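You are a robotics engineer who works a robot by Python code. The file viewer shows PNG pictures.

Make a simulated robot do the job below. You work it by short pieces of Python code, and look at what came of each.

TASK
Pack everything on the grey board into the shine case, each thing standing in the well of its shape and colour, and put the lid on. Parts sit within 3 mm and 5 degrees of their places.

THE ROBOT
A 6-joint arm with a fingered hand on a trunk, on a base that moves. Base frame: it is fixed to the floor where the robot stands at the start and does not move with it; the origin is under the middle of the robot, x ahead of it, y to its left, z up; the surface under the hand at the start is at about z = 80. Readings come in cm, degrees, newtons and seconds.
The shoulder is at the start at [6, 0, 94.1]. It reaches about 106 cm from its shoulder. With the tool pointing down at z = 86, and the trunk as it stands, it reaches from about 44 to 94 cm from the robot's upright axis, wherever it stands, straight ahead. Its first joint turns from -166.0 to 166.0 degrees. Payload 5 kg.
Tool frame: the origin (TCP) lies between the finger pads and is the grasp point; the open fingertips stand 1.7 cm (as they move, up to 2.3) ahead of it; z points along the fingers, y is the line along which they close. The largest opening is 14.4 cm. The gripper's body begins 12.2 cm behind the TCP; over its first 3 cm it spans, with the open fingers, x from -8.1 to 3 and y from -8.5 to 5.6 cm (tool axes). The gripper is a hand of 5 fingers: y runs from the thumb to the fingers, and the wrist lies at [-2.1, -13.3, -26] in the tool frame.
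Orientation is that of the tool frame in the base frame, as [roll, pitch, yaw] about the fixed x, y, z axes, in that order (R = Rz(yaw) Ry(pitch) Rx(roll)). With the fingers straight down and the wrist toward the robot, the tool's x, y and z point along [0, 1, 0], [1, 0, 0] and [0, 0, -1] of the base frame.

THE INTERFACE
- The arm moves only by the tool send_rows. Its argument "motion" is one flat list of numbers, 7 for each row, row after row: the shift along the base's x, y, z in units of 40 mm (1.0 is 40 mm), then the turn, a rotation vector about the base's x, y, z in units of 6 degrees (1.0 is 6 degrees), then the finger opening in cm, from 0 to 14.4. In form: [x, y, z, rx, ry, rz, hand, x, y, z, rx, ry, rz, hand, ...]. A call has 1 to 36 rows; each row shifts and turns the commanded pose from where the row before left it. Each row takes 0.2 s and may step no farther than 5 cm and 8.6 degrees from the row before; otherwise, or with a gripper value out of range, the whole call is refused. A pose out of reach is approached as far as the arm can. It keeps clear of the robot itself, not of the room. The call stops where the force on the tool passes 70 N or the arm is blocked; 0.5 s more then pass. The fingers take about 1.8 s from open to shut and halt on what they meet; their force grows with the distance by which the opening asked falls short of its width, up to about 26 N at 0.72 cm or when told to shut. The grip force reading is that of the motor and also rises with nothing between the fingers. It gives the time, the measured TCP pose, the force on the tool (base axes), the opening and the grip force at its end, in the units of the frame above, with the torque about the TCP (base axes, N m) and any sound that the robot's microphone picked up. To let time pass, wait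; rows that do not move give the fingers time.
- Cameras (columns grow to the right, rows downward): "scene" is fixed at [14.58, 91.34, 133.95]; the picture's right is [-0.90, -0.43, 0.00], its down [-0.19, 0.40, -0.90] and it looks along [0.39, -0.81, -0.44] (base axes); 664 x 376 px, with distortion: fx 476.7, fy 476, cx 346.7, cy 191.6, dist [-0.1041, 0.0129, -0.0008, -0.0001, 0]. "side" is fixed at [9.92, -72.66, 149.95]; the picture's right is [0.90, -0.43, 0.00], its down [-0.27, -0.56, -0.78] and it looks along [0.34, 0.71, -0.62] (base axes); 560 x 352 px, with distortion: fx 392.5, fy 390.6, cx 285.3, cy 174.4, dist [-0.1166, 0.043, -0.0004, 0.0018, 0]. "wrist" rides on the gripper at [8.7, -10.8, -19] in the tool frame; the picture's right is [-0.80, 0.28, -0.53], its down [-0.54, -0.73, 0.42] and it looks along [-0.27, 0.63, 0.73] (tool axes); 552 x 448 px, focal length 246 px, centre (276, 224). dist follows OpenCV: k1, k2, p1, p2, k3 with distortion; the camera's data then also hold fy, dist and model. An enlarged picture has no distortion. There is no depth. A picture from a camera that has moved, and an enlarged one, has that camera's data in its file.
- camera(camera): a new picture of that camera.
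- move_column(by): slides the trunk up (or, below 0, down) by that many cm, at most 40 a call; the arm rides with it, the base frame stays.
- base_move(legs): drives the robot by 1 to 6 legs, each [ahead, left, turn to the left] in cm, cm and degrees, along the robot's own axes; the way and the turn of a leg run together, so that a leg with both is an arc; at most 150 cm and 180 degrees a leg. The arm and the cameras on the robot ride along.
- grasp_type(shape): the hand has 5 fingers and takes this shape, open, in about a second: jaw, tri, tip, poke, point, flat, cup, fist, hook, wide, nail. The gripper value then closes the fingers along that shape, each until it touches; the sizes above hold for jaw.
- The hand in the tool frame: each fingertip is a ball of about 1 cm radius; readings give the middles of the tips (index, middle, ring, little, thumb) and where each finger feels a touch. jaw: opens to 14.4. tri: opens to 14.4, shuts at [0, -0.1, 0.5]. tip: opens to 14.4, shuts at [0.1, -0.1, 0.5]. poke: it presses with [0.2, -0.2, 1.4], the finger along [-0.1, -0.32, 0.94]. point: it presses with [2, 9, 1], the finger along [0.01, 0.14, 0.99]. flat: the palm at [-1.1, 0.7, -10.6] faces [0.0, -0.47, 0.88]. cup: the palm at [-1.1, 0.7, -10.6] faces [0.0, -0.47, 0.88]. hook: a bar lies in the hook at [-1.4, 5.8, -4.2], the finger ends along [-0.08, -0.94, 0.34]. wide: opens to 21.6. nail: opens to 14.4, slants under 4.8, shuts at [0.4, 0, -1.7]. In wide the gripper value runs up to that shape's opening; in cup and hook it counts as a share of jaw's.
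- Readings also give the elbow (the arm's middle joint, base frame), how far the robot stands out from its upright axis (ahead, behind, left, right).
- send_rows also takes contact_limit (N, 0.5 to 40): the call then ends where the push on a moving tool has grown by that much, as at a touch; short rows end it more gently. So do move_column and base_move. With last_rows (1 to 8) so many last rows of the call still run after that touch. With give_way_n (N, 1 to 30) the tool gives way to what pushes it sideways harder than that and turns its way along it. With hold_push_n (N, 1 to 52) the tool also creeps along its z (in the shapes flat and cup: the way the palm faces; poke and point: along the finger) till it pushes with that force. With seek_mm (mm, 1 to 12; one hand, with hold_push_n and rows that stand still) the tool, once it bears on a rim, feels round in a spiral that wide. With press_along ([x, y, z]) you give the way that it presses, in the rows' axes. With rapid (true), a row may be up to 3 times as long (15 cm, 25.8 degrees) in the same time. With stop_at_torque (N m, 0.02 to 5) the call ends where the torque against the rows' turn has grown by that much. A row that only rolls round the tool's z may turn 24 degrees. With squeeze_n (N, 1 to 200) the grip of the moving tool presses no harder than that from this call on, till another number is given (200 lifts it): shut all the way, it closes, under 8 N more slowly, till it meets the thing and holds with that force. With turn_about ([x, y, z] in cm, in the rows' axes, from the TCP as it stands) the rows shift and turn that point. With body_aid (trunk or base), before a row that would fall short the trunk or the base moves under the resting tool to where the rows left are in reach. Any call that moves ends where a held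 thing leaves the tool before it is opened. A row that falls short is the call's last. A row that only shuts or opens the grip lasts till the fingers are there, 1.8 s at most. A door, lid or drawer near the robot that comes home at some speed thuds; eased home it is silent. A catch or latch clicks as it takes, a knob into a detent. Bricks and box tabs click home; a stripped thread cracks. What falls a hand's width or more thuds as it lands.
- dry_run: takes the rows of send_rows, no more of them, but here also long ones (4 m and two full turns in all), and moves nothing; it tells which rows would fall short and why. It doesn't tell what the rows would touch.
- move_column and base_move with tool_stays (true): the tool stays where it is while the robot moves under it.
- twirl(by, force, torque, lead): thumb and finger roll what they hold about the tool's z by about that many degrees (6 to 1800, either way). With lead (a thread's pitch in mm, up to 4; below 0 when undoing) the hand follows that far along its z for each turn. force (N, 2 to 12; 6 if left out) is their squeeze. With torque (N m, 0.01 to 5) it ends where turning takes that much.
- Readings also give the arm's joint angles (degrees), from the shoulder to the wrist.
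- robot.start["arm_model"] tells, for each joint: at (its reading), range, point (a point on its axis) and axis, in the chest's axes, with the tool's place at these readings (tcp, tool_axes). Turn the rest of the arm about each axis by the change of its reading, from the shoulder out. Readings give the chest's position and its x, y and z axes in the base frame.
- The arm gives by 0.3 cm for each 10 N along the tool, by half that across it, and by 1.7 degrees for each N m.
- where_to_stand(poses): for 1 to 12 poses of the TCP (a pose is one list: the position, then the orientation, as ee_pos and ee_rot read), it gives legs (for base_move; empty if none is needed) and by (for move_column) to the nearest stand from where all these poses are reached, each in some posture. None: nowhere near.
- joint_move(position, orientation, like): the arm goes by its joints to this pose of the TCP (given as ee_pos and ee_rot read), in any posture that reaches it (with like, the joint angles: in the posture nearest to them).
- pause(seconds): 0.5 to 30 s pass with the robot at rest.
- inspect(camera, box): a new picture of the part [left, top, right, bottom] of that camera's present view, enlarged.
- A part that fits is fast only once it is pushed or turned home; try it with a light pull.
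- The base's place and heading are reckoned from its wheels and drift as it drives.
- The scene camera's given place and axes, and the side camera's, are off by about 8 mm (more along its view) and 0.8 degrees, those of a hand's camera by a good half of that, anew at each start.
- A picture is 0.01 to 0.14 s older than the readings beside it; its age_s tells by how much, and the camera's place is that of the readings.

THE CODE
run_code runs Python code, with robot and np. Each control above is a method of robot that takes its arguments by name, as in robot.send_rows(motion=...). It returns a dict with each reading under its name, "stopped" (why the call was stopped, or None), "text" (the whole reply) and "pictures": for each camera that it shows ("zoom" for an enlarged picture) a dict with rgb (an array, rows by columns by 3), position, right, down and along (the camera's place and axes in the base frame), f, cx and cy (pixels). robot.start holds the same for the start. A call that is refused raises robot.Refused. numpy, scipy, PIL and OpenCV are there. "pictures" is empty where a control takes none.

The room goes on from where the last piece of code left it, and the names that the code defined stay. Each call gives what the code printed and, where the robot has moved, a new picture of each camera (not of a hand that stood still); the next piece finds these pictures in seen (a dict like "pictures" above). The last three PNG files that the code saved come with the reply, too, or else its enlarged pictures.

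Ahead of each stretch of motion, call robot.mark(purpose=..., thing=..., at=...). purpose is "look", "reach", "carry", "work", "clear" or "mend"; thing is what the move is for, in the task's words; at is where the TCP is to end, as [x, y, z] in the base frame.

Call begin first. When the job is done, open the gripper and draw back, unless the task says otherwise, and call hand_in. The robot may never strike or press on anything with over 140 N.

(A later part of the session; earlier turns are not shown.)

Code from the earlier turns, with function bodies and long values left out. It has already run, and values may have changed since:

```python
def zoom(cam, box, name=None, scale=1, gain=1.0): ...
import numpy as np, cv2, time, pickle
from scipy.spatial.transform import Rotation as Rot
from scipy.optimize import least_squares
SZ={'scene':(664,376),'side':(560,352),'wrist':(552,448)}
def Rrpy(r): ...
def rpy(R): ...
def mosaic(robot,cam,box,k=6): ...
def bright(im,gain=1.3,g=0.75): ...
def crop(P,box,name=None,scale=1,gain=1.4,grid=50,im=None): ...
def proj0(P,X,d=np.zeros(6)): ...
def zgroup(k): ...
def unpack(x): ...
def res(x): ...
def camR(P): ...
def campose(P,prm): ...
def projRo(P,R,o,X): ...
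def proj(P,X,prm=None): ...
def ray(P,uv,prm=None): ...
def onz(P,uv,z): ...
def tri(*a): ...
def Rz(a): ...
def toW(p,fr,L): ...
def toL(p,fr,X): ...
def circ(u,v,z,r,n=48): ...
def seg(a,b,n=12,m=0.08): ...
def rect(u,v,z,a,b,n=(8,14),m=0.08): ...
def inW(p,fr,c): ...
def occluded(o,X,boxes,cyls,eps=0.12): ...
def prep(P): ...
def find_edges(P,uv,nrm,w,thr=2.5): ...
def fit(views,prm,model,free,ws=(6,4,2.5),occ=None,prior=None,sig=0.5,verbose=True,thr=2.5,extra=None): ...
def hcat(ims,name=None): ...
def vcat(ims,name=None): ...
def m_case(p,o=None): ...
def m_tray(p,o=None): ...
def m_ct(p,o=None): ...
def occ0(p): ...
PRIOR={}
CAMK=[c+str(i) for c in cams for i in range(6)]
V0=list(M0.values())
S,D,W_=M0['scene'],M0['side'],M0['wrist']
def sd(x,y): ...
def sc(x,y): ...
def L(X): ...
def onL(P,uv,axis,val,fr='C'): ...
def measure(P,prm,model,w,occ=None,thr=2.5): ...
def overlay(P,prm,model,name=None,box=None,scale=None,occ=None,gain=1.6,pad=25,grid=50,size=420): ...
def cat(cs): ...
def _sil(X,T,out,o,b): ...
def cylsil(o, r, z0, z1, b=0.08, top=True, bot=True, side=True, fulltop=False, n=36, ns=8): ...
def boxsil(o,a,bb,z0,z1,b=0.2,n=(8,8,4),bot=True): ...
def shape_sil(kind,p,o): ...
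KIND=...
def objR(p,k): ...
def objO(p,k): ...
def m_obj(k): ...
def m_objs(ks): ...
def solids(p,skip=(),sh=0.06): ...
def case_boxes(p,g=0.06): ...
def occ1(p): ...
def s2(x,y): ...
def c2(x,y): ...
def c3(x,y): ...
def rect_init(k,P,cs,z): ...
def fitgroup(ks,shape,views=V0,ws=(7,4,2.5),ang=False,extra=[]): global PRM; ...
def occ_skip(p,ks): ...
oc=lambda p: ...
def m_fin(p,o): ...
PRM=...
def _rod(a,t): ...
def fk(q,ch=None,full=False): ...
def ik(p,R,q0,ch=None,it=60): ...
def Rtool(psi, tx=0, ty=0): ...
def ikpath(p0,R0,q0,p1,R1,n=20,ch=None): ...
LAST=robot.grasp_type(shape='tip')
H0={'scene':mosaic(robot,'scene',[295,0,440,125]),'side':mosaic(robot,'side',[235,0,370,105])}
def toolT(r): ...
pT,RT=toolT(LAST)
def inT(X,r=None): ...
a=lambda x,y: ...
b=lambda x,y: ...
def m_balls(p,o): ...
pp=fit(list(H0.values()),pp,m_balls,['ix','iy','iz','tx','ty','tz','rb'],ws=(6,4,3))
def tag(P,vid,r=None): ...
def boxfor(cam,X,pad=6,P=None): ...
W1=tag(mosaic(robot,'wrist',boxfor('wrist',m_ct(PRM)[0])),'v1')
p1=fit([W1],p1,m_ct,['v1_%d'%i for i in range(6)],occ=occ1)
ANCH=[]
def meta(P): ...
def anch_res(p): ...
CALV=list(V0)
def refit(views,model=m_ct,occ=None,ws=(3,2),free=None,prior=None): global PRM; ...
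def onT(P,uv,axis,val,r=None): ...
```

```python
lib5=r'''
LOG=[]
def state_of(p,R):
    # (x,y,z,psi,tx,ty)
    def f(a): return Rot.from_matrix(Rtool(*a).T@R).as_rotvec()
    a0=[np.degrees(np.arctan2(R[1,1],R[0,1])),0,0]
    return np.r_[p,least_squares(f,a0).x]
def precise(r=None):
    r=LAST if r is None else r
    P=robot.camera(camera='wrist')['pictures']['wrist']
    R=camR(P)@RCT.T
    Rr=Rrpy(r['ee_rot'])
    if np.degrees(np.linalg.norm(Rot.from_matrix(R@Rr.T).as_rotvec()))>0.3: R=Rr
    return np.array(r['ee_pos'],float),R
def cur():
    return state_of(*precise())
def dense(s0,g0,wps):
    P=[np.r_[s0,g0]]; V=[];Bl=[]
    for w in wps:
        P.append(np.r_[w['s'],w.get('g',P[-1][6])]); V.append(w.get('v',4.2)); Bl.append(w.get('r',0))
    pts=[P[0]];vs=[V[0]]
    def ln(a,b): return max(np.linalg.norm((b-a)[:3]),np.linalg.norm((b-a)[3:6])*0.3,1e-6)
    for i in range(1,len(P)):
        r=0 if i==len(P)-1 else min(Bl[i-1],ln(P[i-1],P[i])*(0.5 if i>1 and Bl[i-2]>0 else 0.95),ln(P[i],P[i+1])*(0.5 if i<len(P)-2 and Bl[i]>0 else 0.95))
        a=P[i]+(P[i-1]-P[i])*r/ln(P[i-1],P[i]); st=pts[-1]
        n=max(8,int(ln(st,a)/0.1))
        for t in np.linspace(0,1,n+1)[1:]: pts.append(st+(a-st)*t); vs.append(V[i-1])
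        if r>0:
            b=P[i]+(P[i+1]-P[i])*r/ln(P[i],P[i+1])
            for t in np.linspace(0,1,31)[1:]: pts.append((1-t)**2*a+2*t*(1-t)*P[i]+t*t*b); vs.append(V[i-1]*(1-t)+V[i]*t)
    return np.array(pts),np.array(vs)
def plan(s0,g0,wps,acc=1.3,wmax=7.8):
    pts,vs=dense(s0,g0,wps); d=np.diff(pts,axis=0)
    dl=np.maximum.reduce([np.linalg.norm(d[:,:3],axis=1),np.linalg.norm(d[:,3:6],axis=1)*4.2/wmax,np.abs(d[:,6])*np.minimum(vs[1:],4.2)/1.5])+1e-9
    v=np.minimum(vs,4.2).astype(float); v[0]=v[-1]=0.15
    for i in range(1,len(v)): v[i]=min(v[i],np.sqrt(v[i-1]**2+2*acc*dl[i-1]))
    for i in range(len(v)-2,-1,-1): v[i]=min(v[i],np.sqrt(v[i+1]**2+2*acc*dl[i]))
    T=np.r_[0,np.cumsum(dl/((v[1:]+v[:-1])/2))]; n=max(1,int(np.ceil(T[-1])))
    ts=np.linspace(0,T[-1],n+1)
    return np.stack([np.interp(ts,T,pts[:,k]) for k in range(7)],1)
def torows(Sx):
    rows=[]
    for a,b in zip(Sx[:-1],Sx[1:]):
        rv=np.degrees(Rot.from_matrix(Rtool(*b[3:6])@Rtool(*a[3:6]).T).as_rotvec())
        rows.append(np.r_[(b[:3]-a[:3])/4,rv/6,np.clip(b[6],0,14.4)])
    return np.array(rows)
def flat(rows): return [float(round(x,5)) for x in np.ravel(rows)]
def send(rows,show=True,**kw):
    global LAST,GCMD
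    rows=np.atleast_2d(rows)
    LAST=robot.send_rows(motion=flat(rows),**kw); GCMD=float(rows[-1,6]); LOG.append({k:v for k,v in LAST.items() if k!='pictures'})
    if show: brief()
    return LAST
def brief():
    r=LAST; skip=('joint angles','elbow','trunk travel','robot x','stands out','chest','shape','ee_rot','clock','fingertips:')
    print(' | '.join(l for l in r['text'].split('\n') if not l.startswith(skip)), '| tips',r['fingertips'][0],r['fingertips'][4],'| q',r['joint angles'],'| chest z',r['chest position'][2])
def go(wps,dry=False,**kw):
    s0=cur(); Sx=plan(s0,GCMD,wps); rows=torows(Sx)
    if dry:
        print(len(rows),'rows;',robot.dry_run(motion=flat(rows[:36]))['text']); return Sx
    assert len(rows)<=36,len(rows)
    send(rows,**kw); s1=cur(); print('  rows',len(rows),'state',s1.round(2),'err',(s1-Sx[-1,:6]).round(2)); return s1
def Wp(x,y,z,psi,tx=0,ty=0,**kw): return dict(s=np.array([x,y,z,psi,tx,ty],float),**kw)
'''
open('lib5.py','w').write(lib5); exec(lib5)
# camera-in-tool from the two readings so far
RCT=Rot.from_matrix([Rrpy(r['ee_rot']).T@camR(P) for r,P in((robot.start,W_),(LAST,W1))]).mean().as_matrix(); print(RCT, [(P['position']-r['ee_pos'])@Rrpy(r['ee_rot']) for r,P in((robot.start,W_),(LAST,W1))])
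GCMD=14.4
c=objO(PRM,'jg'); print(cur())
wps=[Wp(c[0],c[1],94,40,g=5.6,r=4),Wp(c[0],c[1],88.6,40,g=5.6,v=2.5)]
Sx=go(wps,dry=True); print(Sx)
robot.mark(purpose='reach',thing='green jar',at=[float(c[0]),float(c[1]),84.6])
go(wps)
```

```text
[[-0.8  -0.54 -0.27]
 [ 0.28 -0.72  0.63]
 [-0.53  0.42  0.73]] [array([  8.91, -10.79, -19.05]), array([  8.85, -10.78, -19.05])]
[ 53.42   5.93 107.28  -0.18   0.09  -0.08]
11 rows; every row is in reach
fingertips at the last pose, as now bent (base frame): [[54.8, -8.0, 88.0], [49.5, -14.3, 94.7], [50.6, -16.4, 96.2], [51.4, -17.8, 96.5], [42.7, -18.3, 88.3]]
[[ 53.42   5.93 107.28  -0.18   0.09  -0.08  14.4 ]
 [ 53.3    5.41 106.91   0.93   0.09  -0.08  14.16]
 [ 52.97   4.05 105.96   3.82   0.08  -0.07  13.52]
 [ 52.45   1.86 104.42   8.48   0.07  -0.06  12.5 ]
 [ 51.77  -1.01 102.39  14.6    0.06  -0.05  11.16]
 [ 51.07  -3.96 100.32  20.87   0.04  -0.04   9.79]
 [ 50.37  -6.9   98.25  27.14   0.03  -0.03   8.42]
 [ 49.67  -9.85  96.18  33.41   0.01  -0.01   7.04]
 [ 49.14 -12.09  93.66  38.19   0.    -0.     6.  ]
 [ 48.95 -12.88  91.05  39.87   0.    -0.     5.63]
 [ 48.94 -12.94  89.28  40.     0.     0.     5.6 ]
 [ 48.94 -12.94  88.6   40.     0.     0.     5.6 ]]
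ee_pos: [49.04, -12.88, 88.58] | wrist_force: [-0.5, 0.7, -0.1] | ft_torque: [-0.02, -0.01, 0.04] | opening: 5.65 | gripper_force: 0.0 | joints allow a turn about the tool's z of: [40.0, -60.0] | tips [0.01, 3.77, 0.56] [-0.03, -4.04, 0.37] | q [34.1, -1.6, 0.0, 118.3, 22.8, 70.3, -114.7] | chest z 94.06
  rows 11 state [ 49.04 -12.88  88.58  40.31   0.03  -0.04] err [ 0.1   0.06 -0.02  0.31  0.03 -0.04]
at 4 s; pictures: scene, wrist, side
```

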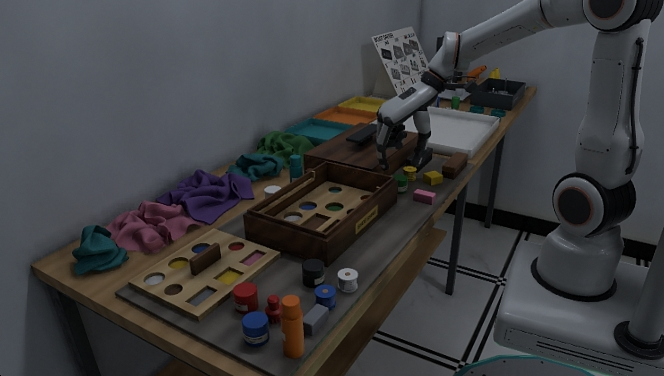

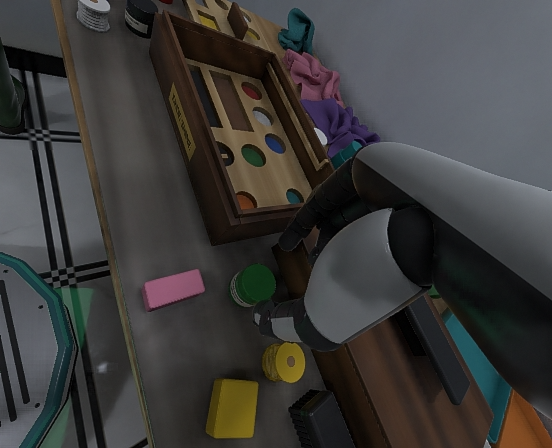

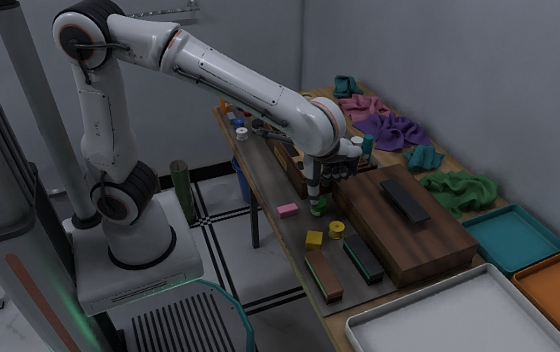

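```python
W2=tag(mosaic(robot,'wrist',[130,0,345,448]),'v2')
H1={'scene':mosaic(robot,'scene',[355,85,465,200]),'side':mosaic(robot,'side',[280,130,375,245])}
m=np.zeros(W2['rgb'].shape[:2],np.uint8); W2['mask']=m>0
hcat([crop(m_,[0,0,m_['rgb'].shape[1],m_['rgb'].shape[0]],None,1.3,gain=2.2) for m_ in H1.values()],'b.png')
overlay(W2,PRM,lambda p,o:cat([m_ct(p),m_objs(['jg','sy','ep','ey'])(p,o)]),'a.png',box=[0,0,1300,2690],scale=0.6,occ=occ1,grid=200);
```

```text
at 4 s; pictures: b.png, a.png
```

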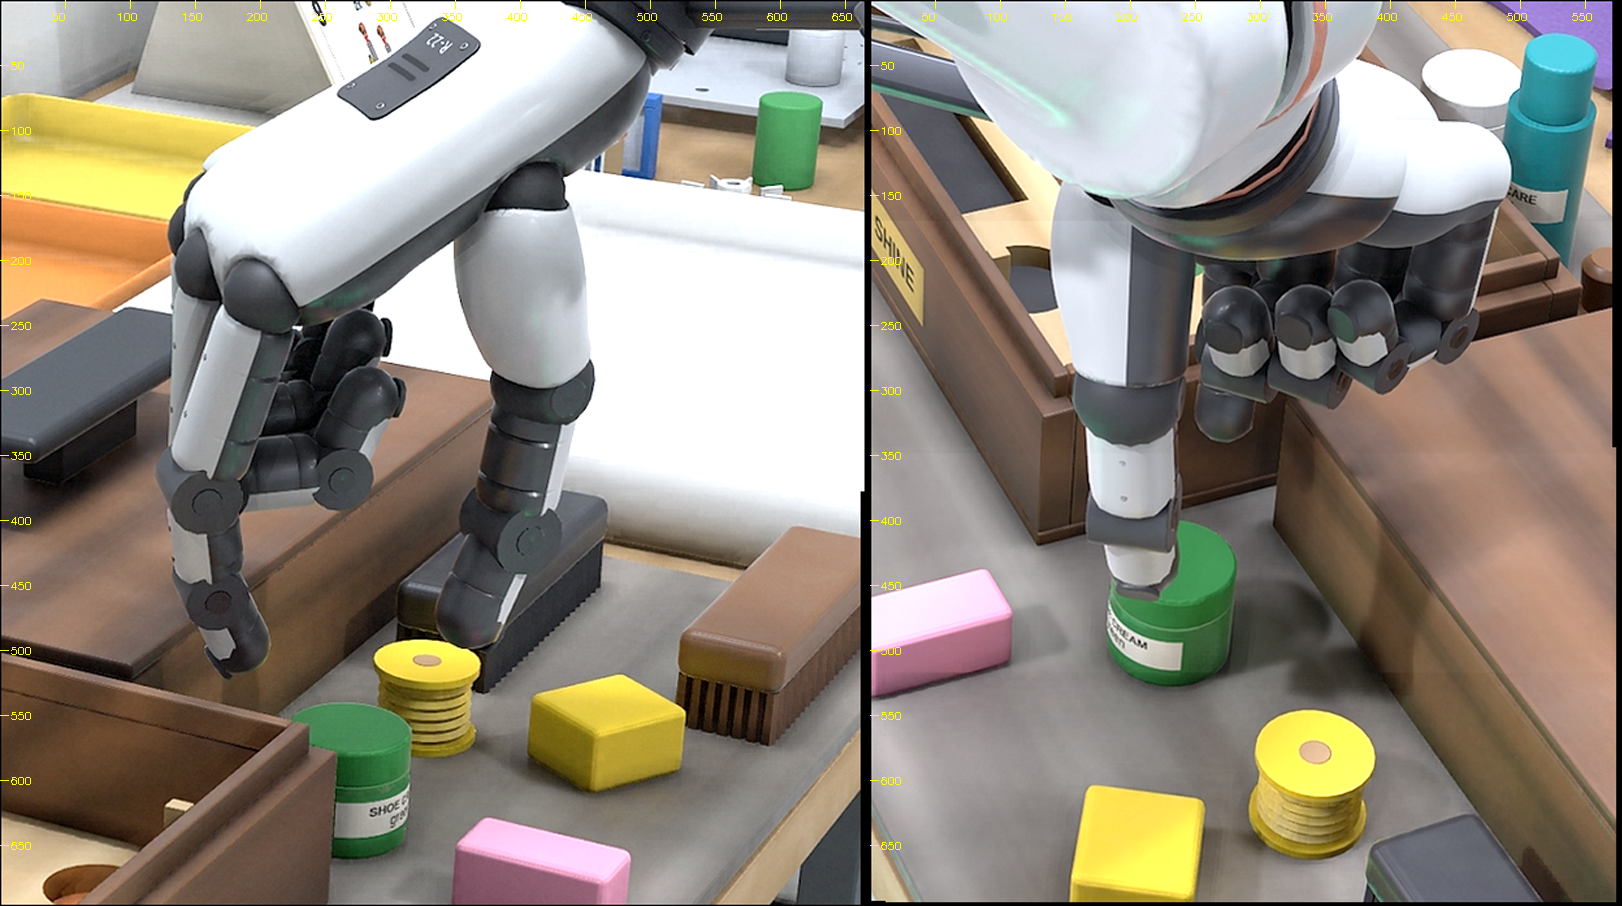

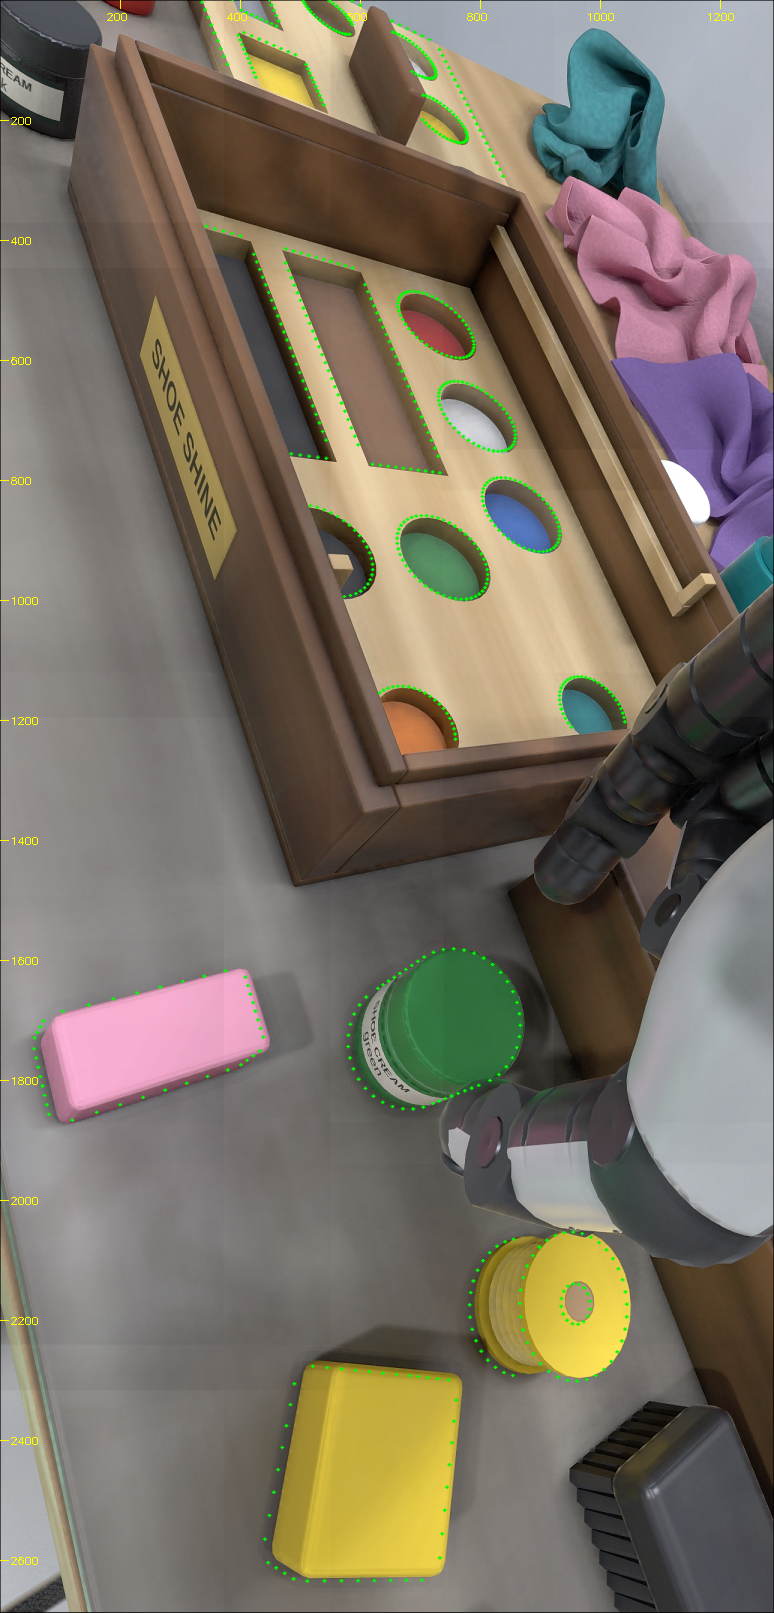

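```python
CALV.append(W2)
def m_cal(p,o): return cat([m_ct(p),m_objs(['sy','sw','sb'])(p,o)])
def refit2(views,ks=('sy','sw','sb'),ws=(8,4,2.5),tray=True):
    global PRM
    old=dict(PRM); pr=dict(PRIOR); fr=CAMK+['Cx','Cy','Cz','Ca']+(['Tx','Ty','Tz','Ta'] if tray else [])+[k+s for k in ks for s in(':x',':y')]
    for P in views:
        v=P.get('vid')
        if v:
            for i in range(6):
                PRM.setdefault(v+'_%d'%i,0.); fr.append(v+'_%d'%i); pr[v+'_%d'%i]=(0,0.02 if i<3 else 0.03)
    def mm(p,o):
        p=dict(p,zb=p['Cz']-1.6)
        return cat([m_case(p)]+([m_tray(p)] if tray else [])+[m_obj(k)(p,o) for k in ks])
    def oc(p):
        B,C=solids(p,sh=0.15,skip=ks); B+=case_boxes(p); B.append((np.array([p['Tx'],p['Ty'],p['Tz']]),p['Ta'],(-0.7,-3.7,0),(0.7,3.7,3.5))); return B,C
    PRM=fit(views,PRM,mm,fr,ws=ws,occ=oc,prior=pr,extra=anch_res)
    for k in KIND:
        if k+':x' in PRM and k not in ks:
            Lc=toL(old,'C',objO(old,k)); X=toW(PRM,'C',Lc)[0]; PRM[k+':x'],PRM[k+':y']=float(X[0]),float(X[1])
            if k+':z' in PRM: PRM[k+':z']=float(X[2])
            if k+':a' in PRM: PRM[k+':a']+=PRM['Ca']-old['Ca']
    PRM['zb']=PRM['Cz']-1.6
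    print({k:(round(PRM[k],3),round(float(PRM['_sd'][k]),3)) for k in fr if k[0]!='v' and ':' not in k}); print('anch',anch_res(PRM).reshape(-1,3)*np.array([0.07,0.07,0.2]))
    print({P['vid']:[round(PRM[P['vid']+'_%d'%i],3) for i in range(6)] for P in views if P.get('vid')})
t=time.time(); refit2(CALV,ws=(10,5,2.5)); print(time.time()-t)
print(objO(PRM,'jg'))
a=lambda x,y:(H1['scene'],(x/1.3,y/1.3)); b=lambda x,y:(H1['side'],((x-871)/1.3,y/1.3))
for nm,(P,uv),x in [('index tip',a(237,641),0),('index DIP',a(216,603),1.1),('index PIP',a(208,504),1.3),('index MCP',a(262,296),0.9),('thumb tip',a(470,612),0),('thumb IP',a(532,543),1.2),('thumb MCP',a(568,403),1.2),
   ('mid DIP',a(343,481),-0.3)]:
    print(nm,onT(P,uv,0,x))
X,e=tri(a(237,641),b(1225,410)); print(inT(X),e)
X,e=tri(a(237,641),(W2,(573/0.6,865/0.6))); print(inT(X),e)
```

```text
fit: [('scene', 883, 0.14), ('side', 839, 0.11), ('v0', 990, 0.12), ('v2', 587, 0.1)]
{'scene0': (0.591, 0.176), 'scene1': (-0.329, 0.113), 'scene2': (1.057, 0.063), 'scene3': (-0.009, 0.008), 'scene4': (-0.061, 0.084), 'scene5': (-0.406, 0.042), 'side0': (0.665, 0.148), 'side1': (0.296, 0.102), 'side2': (-1.414, 0.09), 'side3': (0.079, 0.011), 'side4': (0.359, 0.074), 'side5': (-0.393, 0.059), 'wrist0': (-0.284, 0.078), 'wrist1': (0.607, 0.074), 'wrist2': (0.171, 0.094), 'wrist3': (0.168, 0.053), 'wrist4': (-0.409, 0.046), 'wrist5': (0.092, 0.071), 'Cx': (58.746, 0.036), 'Cy': (8.02, 0.034), 'Cz': (82.693, 0.124), 'Ca': (-4.36, 0.094), 'Tx': (69.358, 0.071), 'Ty': (35.71, 0.033), 'Tz': (82.291, 0.124), 'Ta': (-4.381, 0.094)}
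anch [[ 0.09  0.13  0.26]
 [ 0.04  0.03 -0.04]]
{'v0': [0.007, -0.016, -0.054, -0.011, -0.017, 0.035], 'v2': [-0.017, 0.005, 0.052, 0.002, 0.021, -0.032]}
27.600505828857422
[ 49.09 -12.89  81.09]
index tip [0.   4.   0.28]
index DIP [ 1.1   5.14 -1.57]
index PIP [ 1.3   5.59 -4.94]
index MCP [  0.9    4.01 -11.24]
thumb tip [ 0.   -3.8   0.09]
thumb IP [ 1.2  -5.2  -2.59]
thumb MCP [ 1.2  -6.02 -7.13]
mid DIP [-0.3   0.64 -4.64]
[-0.08  3.94  0.35] [0.038, 0.038]
[-0.11  4.    0.28] [0.059, 0.059]
at 4 s; pictures: none, as the robot has not moved
```

```python
def m_tips(r=None,off=np.zeros(3)):
    r=LAST if r is None else r; p0,R=toolT(r)
    def m(p,o):
        cs=[]
        for i,rb in((0,1.0),(4,1.1)):
            c=p0+R@(np.array(r['fingertips'][i]))+off; d=(c-o)/np.linalg.norm(c-o); e1=np.cross(d,[0,0,1]); e1/=np.linalg.norm(e1); e2=np.cross(d,e1)
            t=np.radians(np.arange(0,360,10))[:,None]
            cs.append((c+rb*(e1*np.cos(t)+e2*np.sin(t)),-e1*np.sin(t)+e2*np.cos(t)))
        return cat(cs)
    return m
hcat([overlay(P,PRM,m_tips(),pad=50,size=700,gain=2.5) for P in (H1['scene'],H1['side'],W2)],'a.png')
hcat([overlay(P,PRM,m_tips(LOG0:=dict(ee_pos=W1['ee_pos'],ee_rot=W1['ee_rot'],fingertips=[[0.02, 7.58, 0.67], 0,0,0, [-0.06, -8.26, 0.31]])),pad=50,size=900,gain=2.5) for P in (H0['scene'],H0['side'])],'b.png');
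```

```text
at 4 s; pictures: a.png, b.png
```

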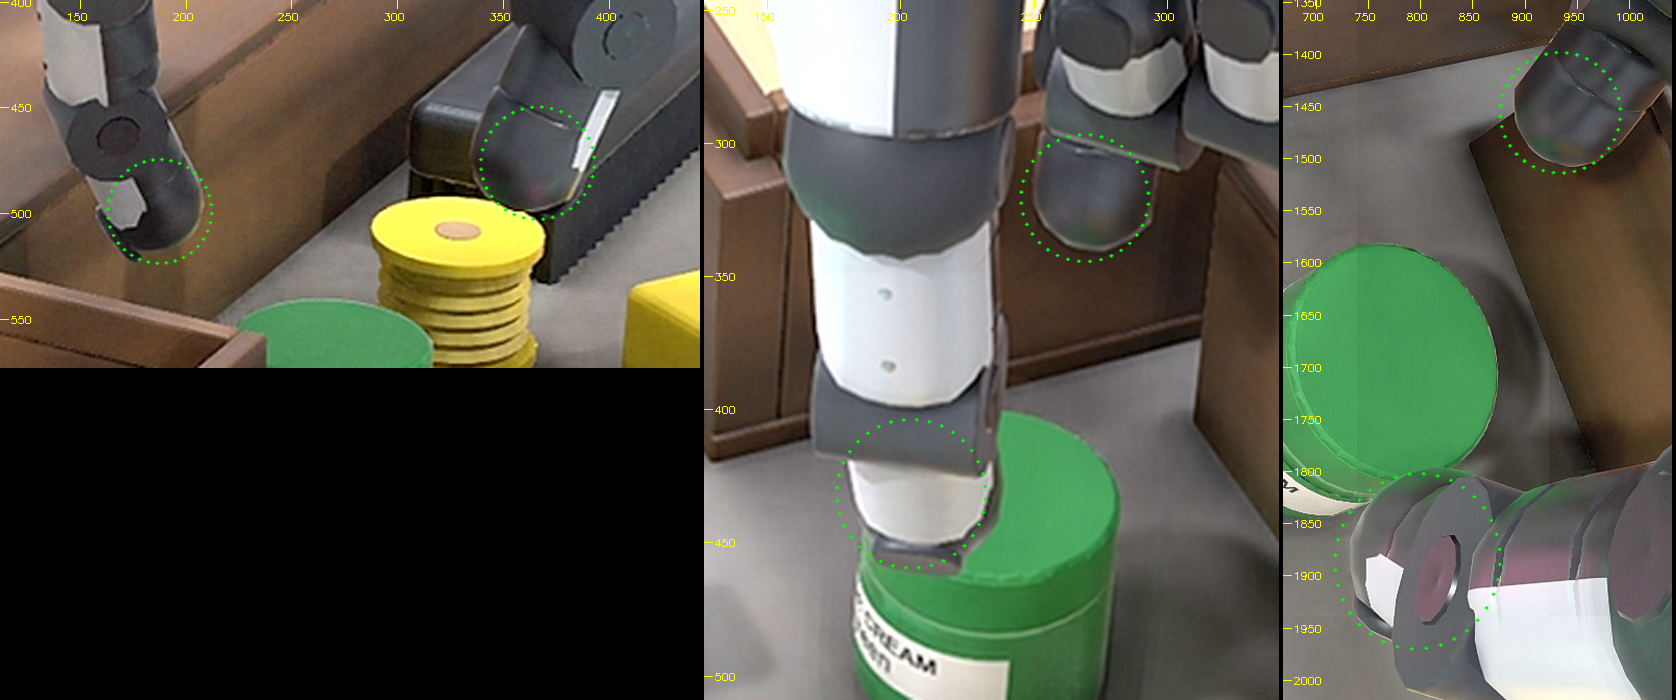

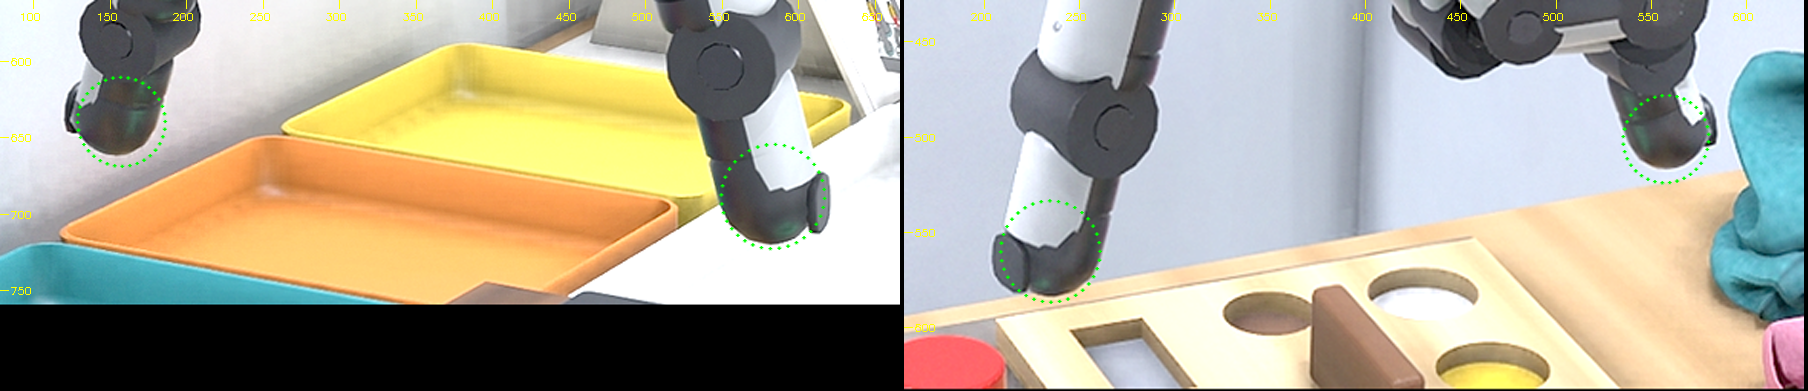

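```python
def grip(sq=8,**kw):
    send([[0,0,0,0,0,0,0]],squeeze_n=sq,**kw)
c=objO(PRM,'jg')
go([Wp(c[0],c[1],84.5,40.3,v=1.5)],contact_limit=6)
grip(8); print(LAST['text']); print(cur())
```

```text
ee_pos: [49.21, -13.09, 84.44] | wrist_force: [-0.3, 0.0, 0.3] | ft_torque: [-0.01, 0.03, -0.01] | opening: 5.66 | gripper_force: 0.1 | joints allow a turn about the tool's z of: [40.0, -60.0] | tips [0.01, 3.77, 0.56] [-0.03, -4.04, 0.37] | q [34.2, 1.4, 0.0, 121.2, 27.0, 65.1, -117.9] | chest z 94.06
  rows 4 state [ 49.21 -13.09  84.44  40.22   0.04   0.03] err [ 0.12 -0.2  -0.06 -0.08  0.04  0.03]
ee_pos: [49.12, -13.07, 84.41] | wrist_force: [0.1, -0.3, -0.3] | mean force: [0.11, 0.09, 0.09] | ft_torque: [0.01, 0.03, -0.01] | opening: 3.32 | gripper_force: 8.1 | touch: [[0.14, 1.89, 0.61], -, -, -, [0.2, -2.11, 0.4]] | joints allow a turn about the tool's z of: [40.0, -60.0] | tips [-0.02, 2.6, 0.59] [-0.02, -3.06, 0.37] | q [34.2, 1.5, 0.0, 121.2, 27.1, 65.0, -117.9] | chest z 94.06
clock: 7.7
ee_pos: [49.12, -13.07, 84.41]
ee_rot: [-179.9, 0.0, 130.4]
wrist_force: [0.1, -0.3, -0.3]
mean force: [0.11, 0.09, 0.09]
ft_torque: [0.01, 0.03, -0.01]
opening: 3.32
gripper_force: 8.1
shape: tip
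fingertips: [[-0.02, 2.6, 0.59], [-1.2, -0.56, -7.71], [-3.49, -0.97, -8.74], [-5.06, -1.12, -9.49], [-0.02, -3.06, 0.37]]
touch: [[0.14, 1.89, 0.61], -, -, -, [0.2, -2.11, 0.4]]
joint angles: [34.2, 1.5, 0.0, 121.2, 27.1, 65.0, -117.9]
elbow: [9.96, -2.83, 129.27]
joints allow a turn about the tool's z of: [40.0, -60.0]
trunk travel left (down, up): [-35.0, 24.0]
robot x, y, heading: [-0.46, -0.05, -0.3]
stands out: [57.4, 31.9, 31.9, 31.9]
chest position: [0.15, 0.05, 94.06]
chest axes: [[1.0, 0.0, -0.0006], [0.0, 1.0, 0.0001], [0.0006, -0.0001, 1.0]]
[ 49.12 -13.07  84.41  40.27   0.09  -0.04]
at 8 s; pictures: scene, wrist, side
```

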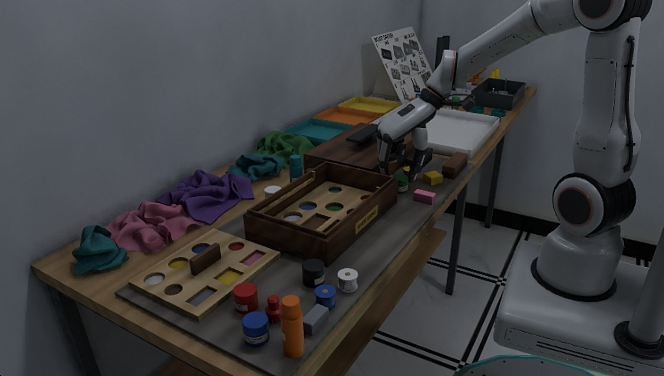

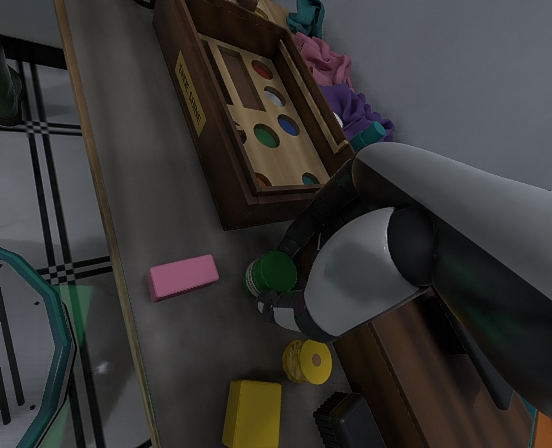

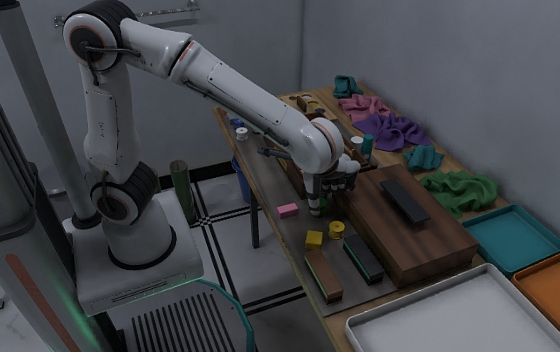

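```python
VID=[3]
def newvid():
    VID[0]+=1; return 'v%d'%VID[0]
def shot(cam,X,pad=6):
    P=mosaic(robot,cam,boxfor(cam,X,pad))
    return tag(P,newvid()) if cam=='wrist' else P
def cube(c,a,z0,z1,b=None):
    b=a if b is None else b
    return np.array([[c[0]+i*a,c[1]+j*b,z] for i in(-1,1) for j in(-1,1) for z in(z0,z1)])
c=objO(PRM,'jg'); X=cube(c,5,81,90)
Vw,Vs,Vd=shot('wrist',cube(c,4,81,86)),shot('scene',X),shot('side',X)
mm=lambda p,o:cat([m_obj('jg')(p,o),m_tips()(p,o)])
hcat([overlay(P,PRM,mm,pad=90,size=620,gain=2.5) for P in (Vw,Vs,Vd)],'a.png');
```

```text
at 8 s; pictures: a.png
```

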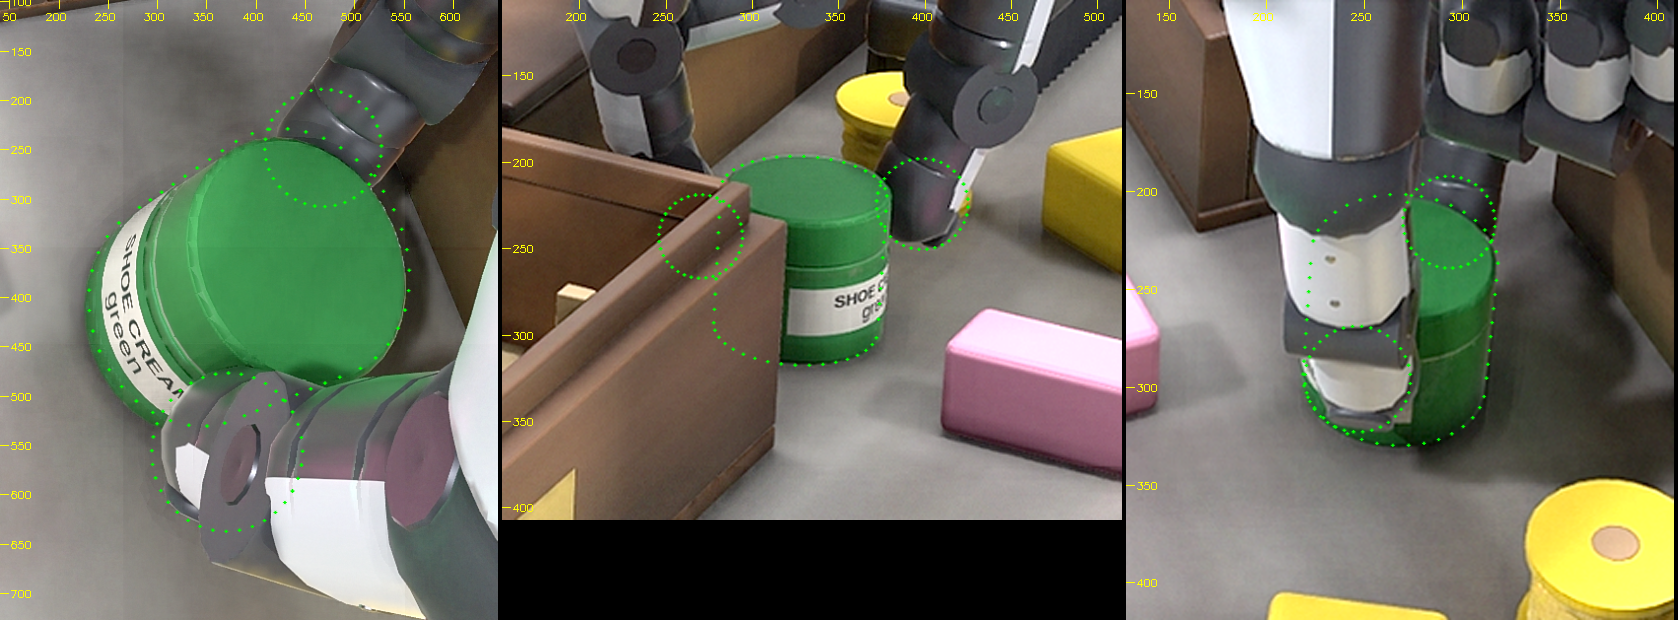

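```python
a=lambda x,y:(Vs,None)
def Cw(u,v,z=0): return toW(PRM,'C',[u,v,z])[0]
g=Cw(0,-3.5); s=cur()
robot.mark(purpose='carry',thing='green jar',at=[float(g[0]),float(g[1]),85.0])
off=Rz(40)@np.array([-0.1,0.25,0])
go([Wp(s[0],s[1],93.5,40,r=2.5),Wp(g[0]-off[0],g[1]-off[1],93.5,40,r=4),Wp(g[0]-off[0],g[1]-off[1],86.8,40,v=2.5)])
```

```text
ee_pos: [58.76, 4.6, 86.86] | wrist_force: [-0.5, 0.5, -0.6] | ft_torque: [0.03, 0.0, 0.0] | opening: 3.31 | gripper_force: 8.0 | touch: [[0.04, 1.9, 0.51], -, -, -, [0.13, -2.1, 0.38]] | joints allow a turn about the tool's z of: [20.0, -80.0] | tips [-0.02, 2.6, 0.59] [-0.02, -3.06, 0.37] | q [7.7, 3.9, 0.0, 114.7, 28.7, 49.5, -87.1] | chest z 94.05
  rows 12 state [58.76  4.6  86.86 39.8  -0.13  0.3 ] err [ 0.04  0.2   0.06 -0.2  -0.13  0.3 ]
at 11 s; pictures: scene, wrist, side
```

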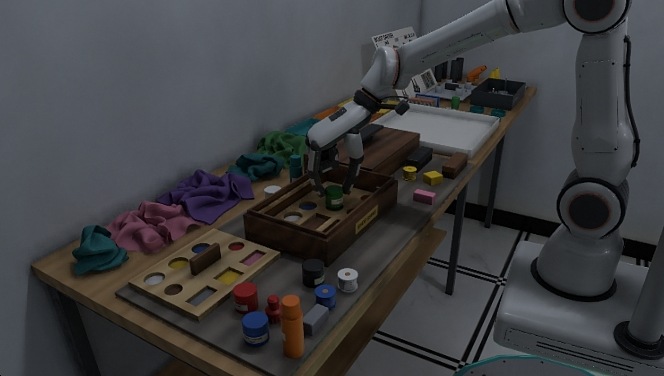

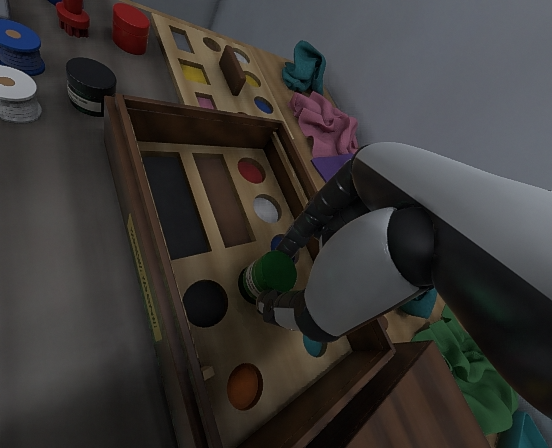

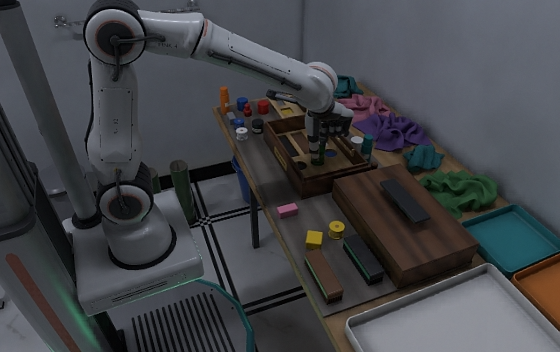

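```python
s=cur(); X=cube(s,6.5,82,94)
Vw=shot('wrist',m_case(PRM)[0]); Vs=shot('scene',X); Vd=shot('side',X)
PRM.update({'jg:x':s[0]+off[0],'jg:y':s[1]+off[1],'jg:z':s[2]-3.32,'jg:tx':0.,'jg:ty':0.})
mm=lambda p,o:cat([m_obj('jg')(p,o),m_case(p)])
overlay(Vw,PRM,mm,'a.png',size=1300,gain=2.2,grid=100)
hcat([overlay(P,PRM,mm,box=[0,0,P['rgb'].shape[1],P['rgb'].shape[0]],scale=1.5,gain=2.5) for P in (Vs,Vd)],'b.png');
```

```text
at 11 s; pictures: a.png, b.png
```

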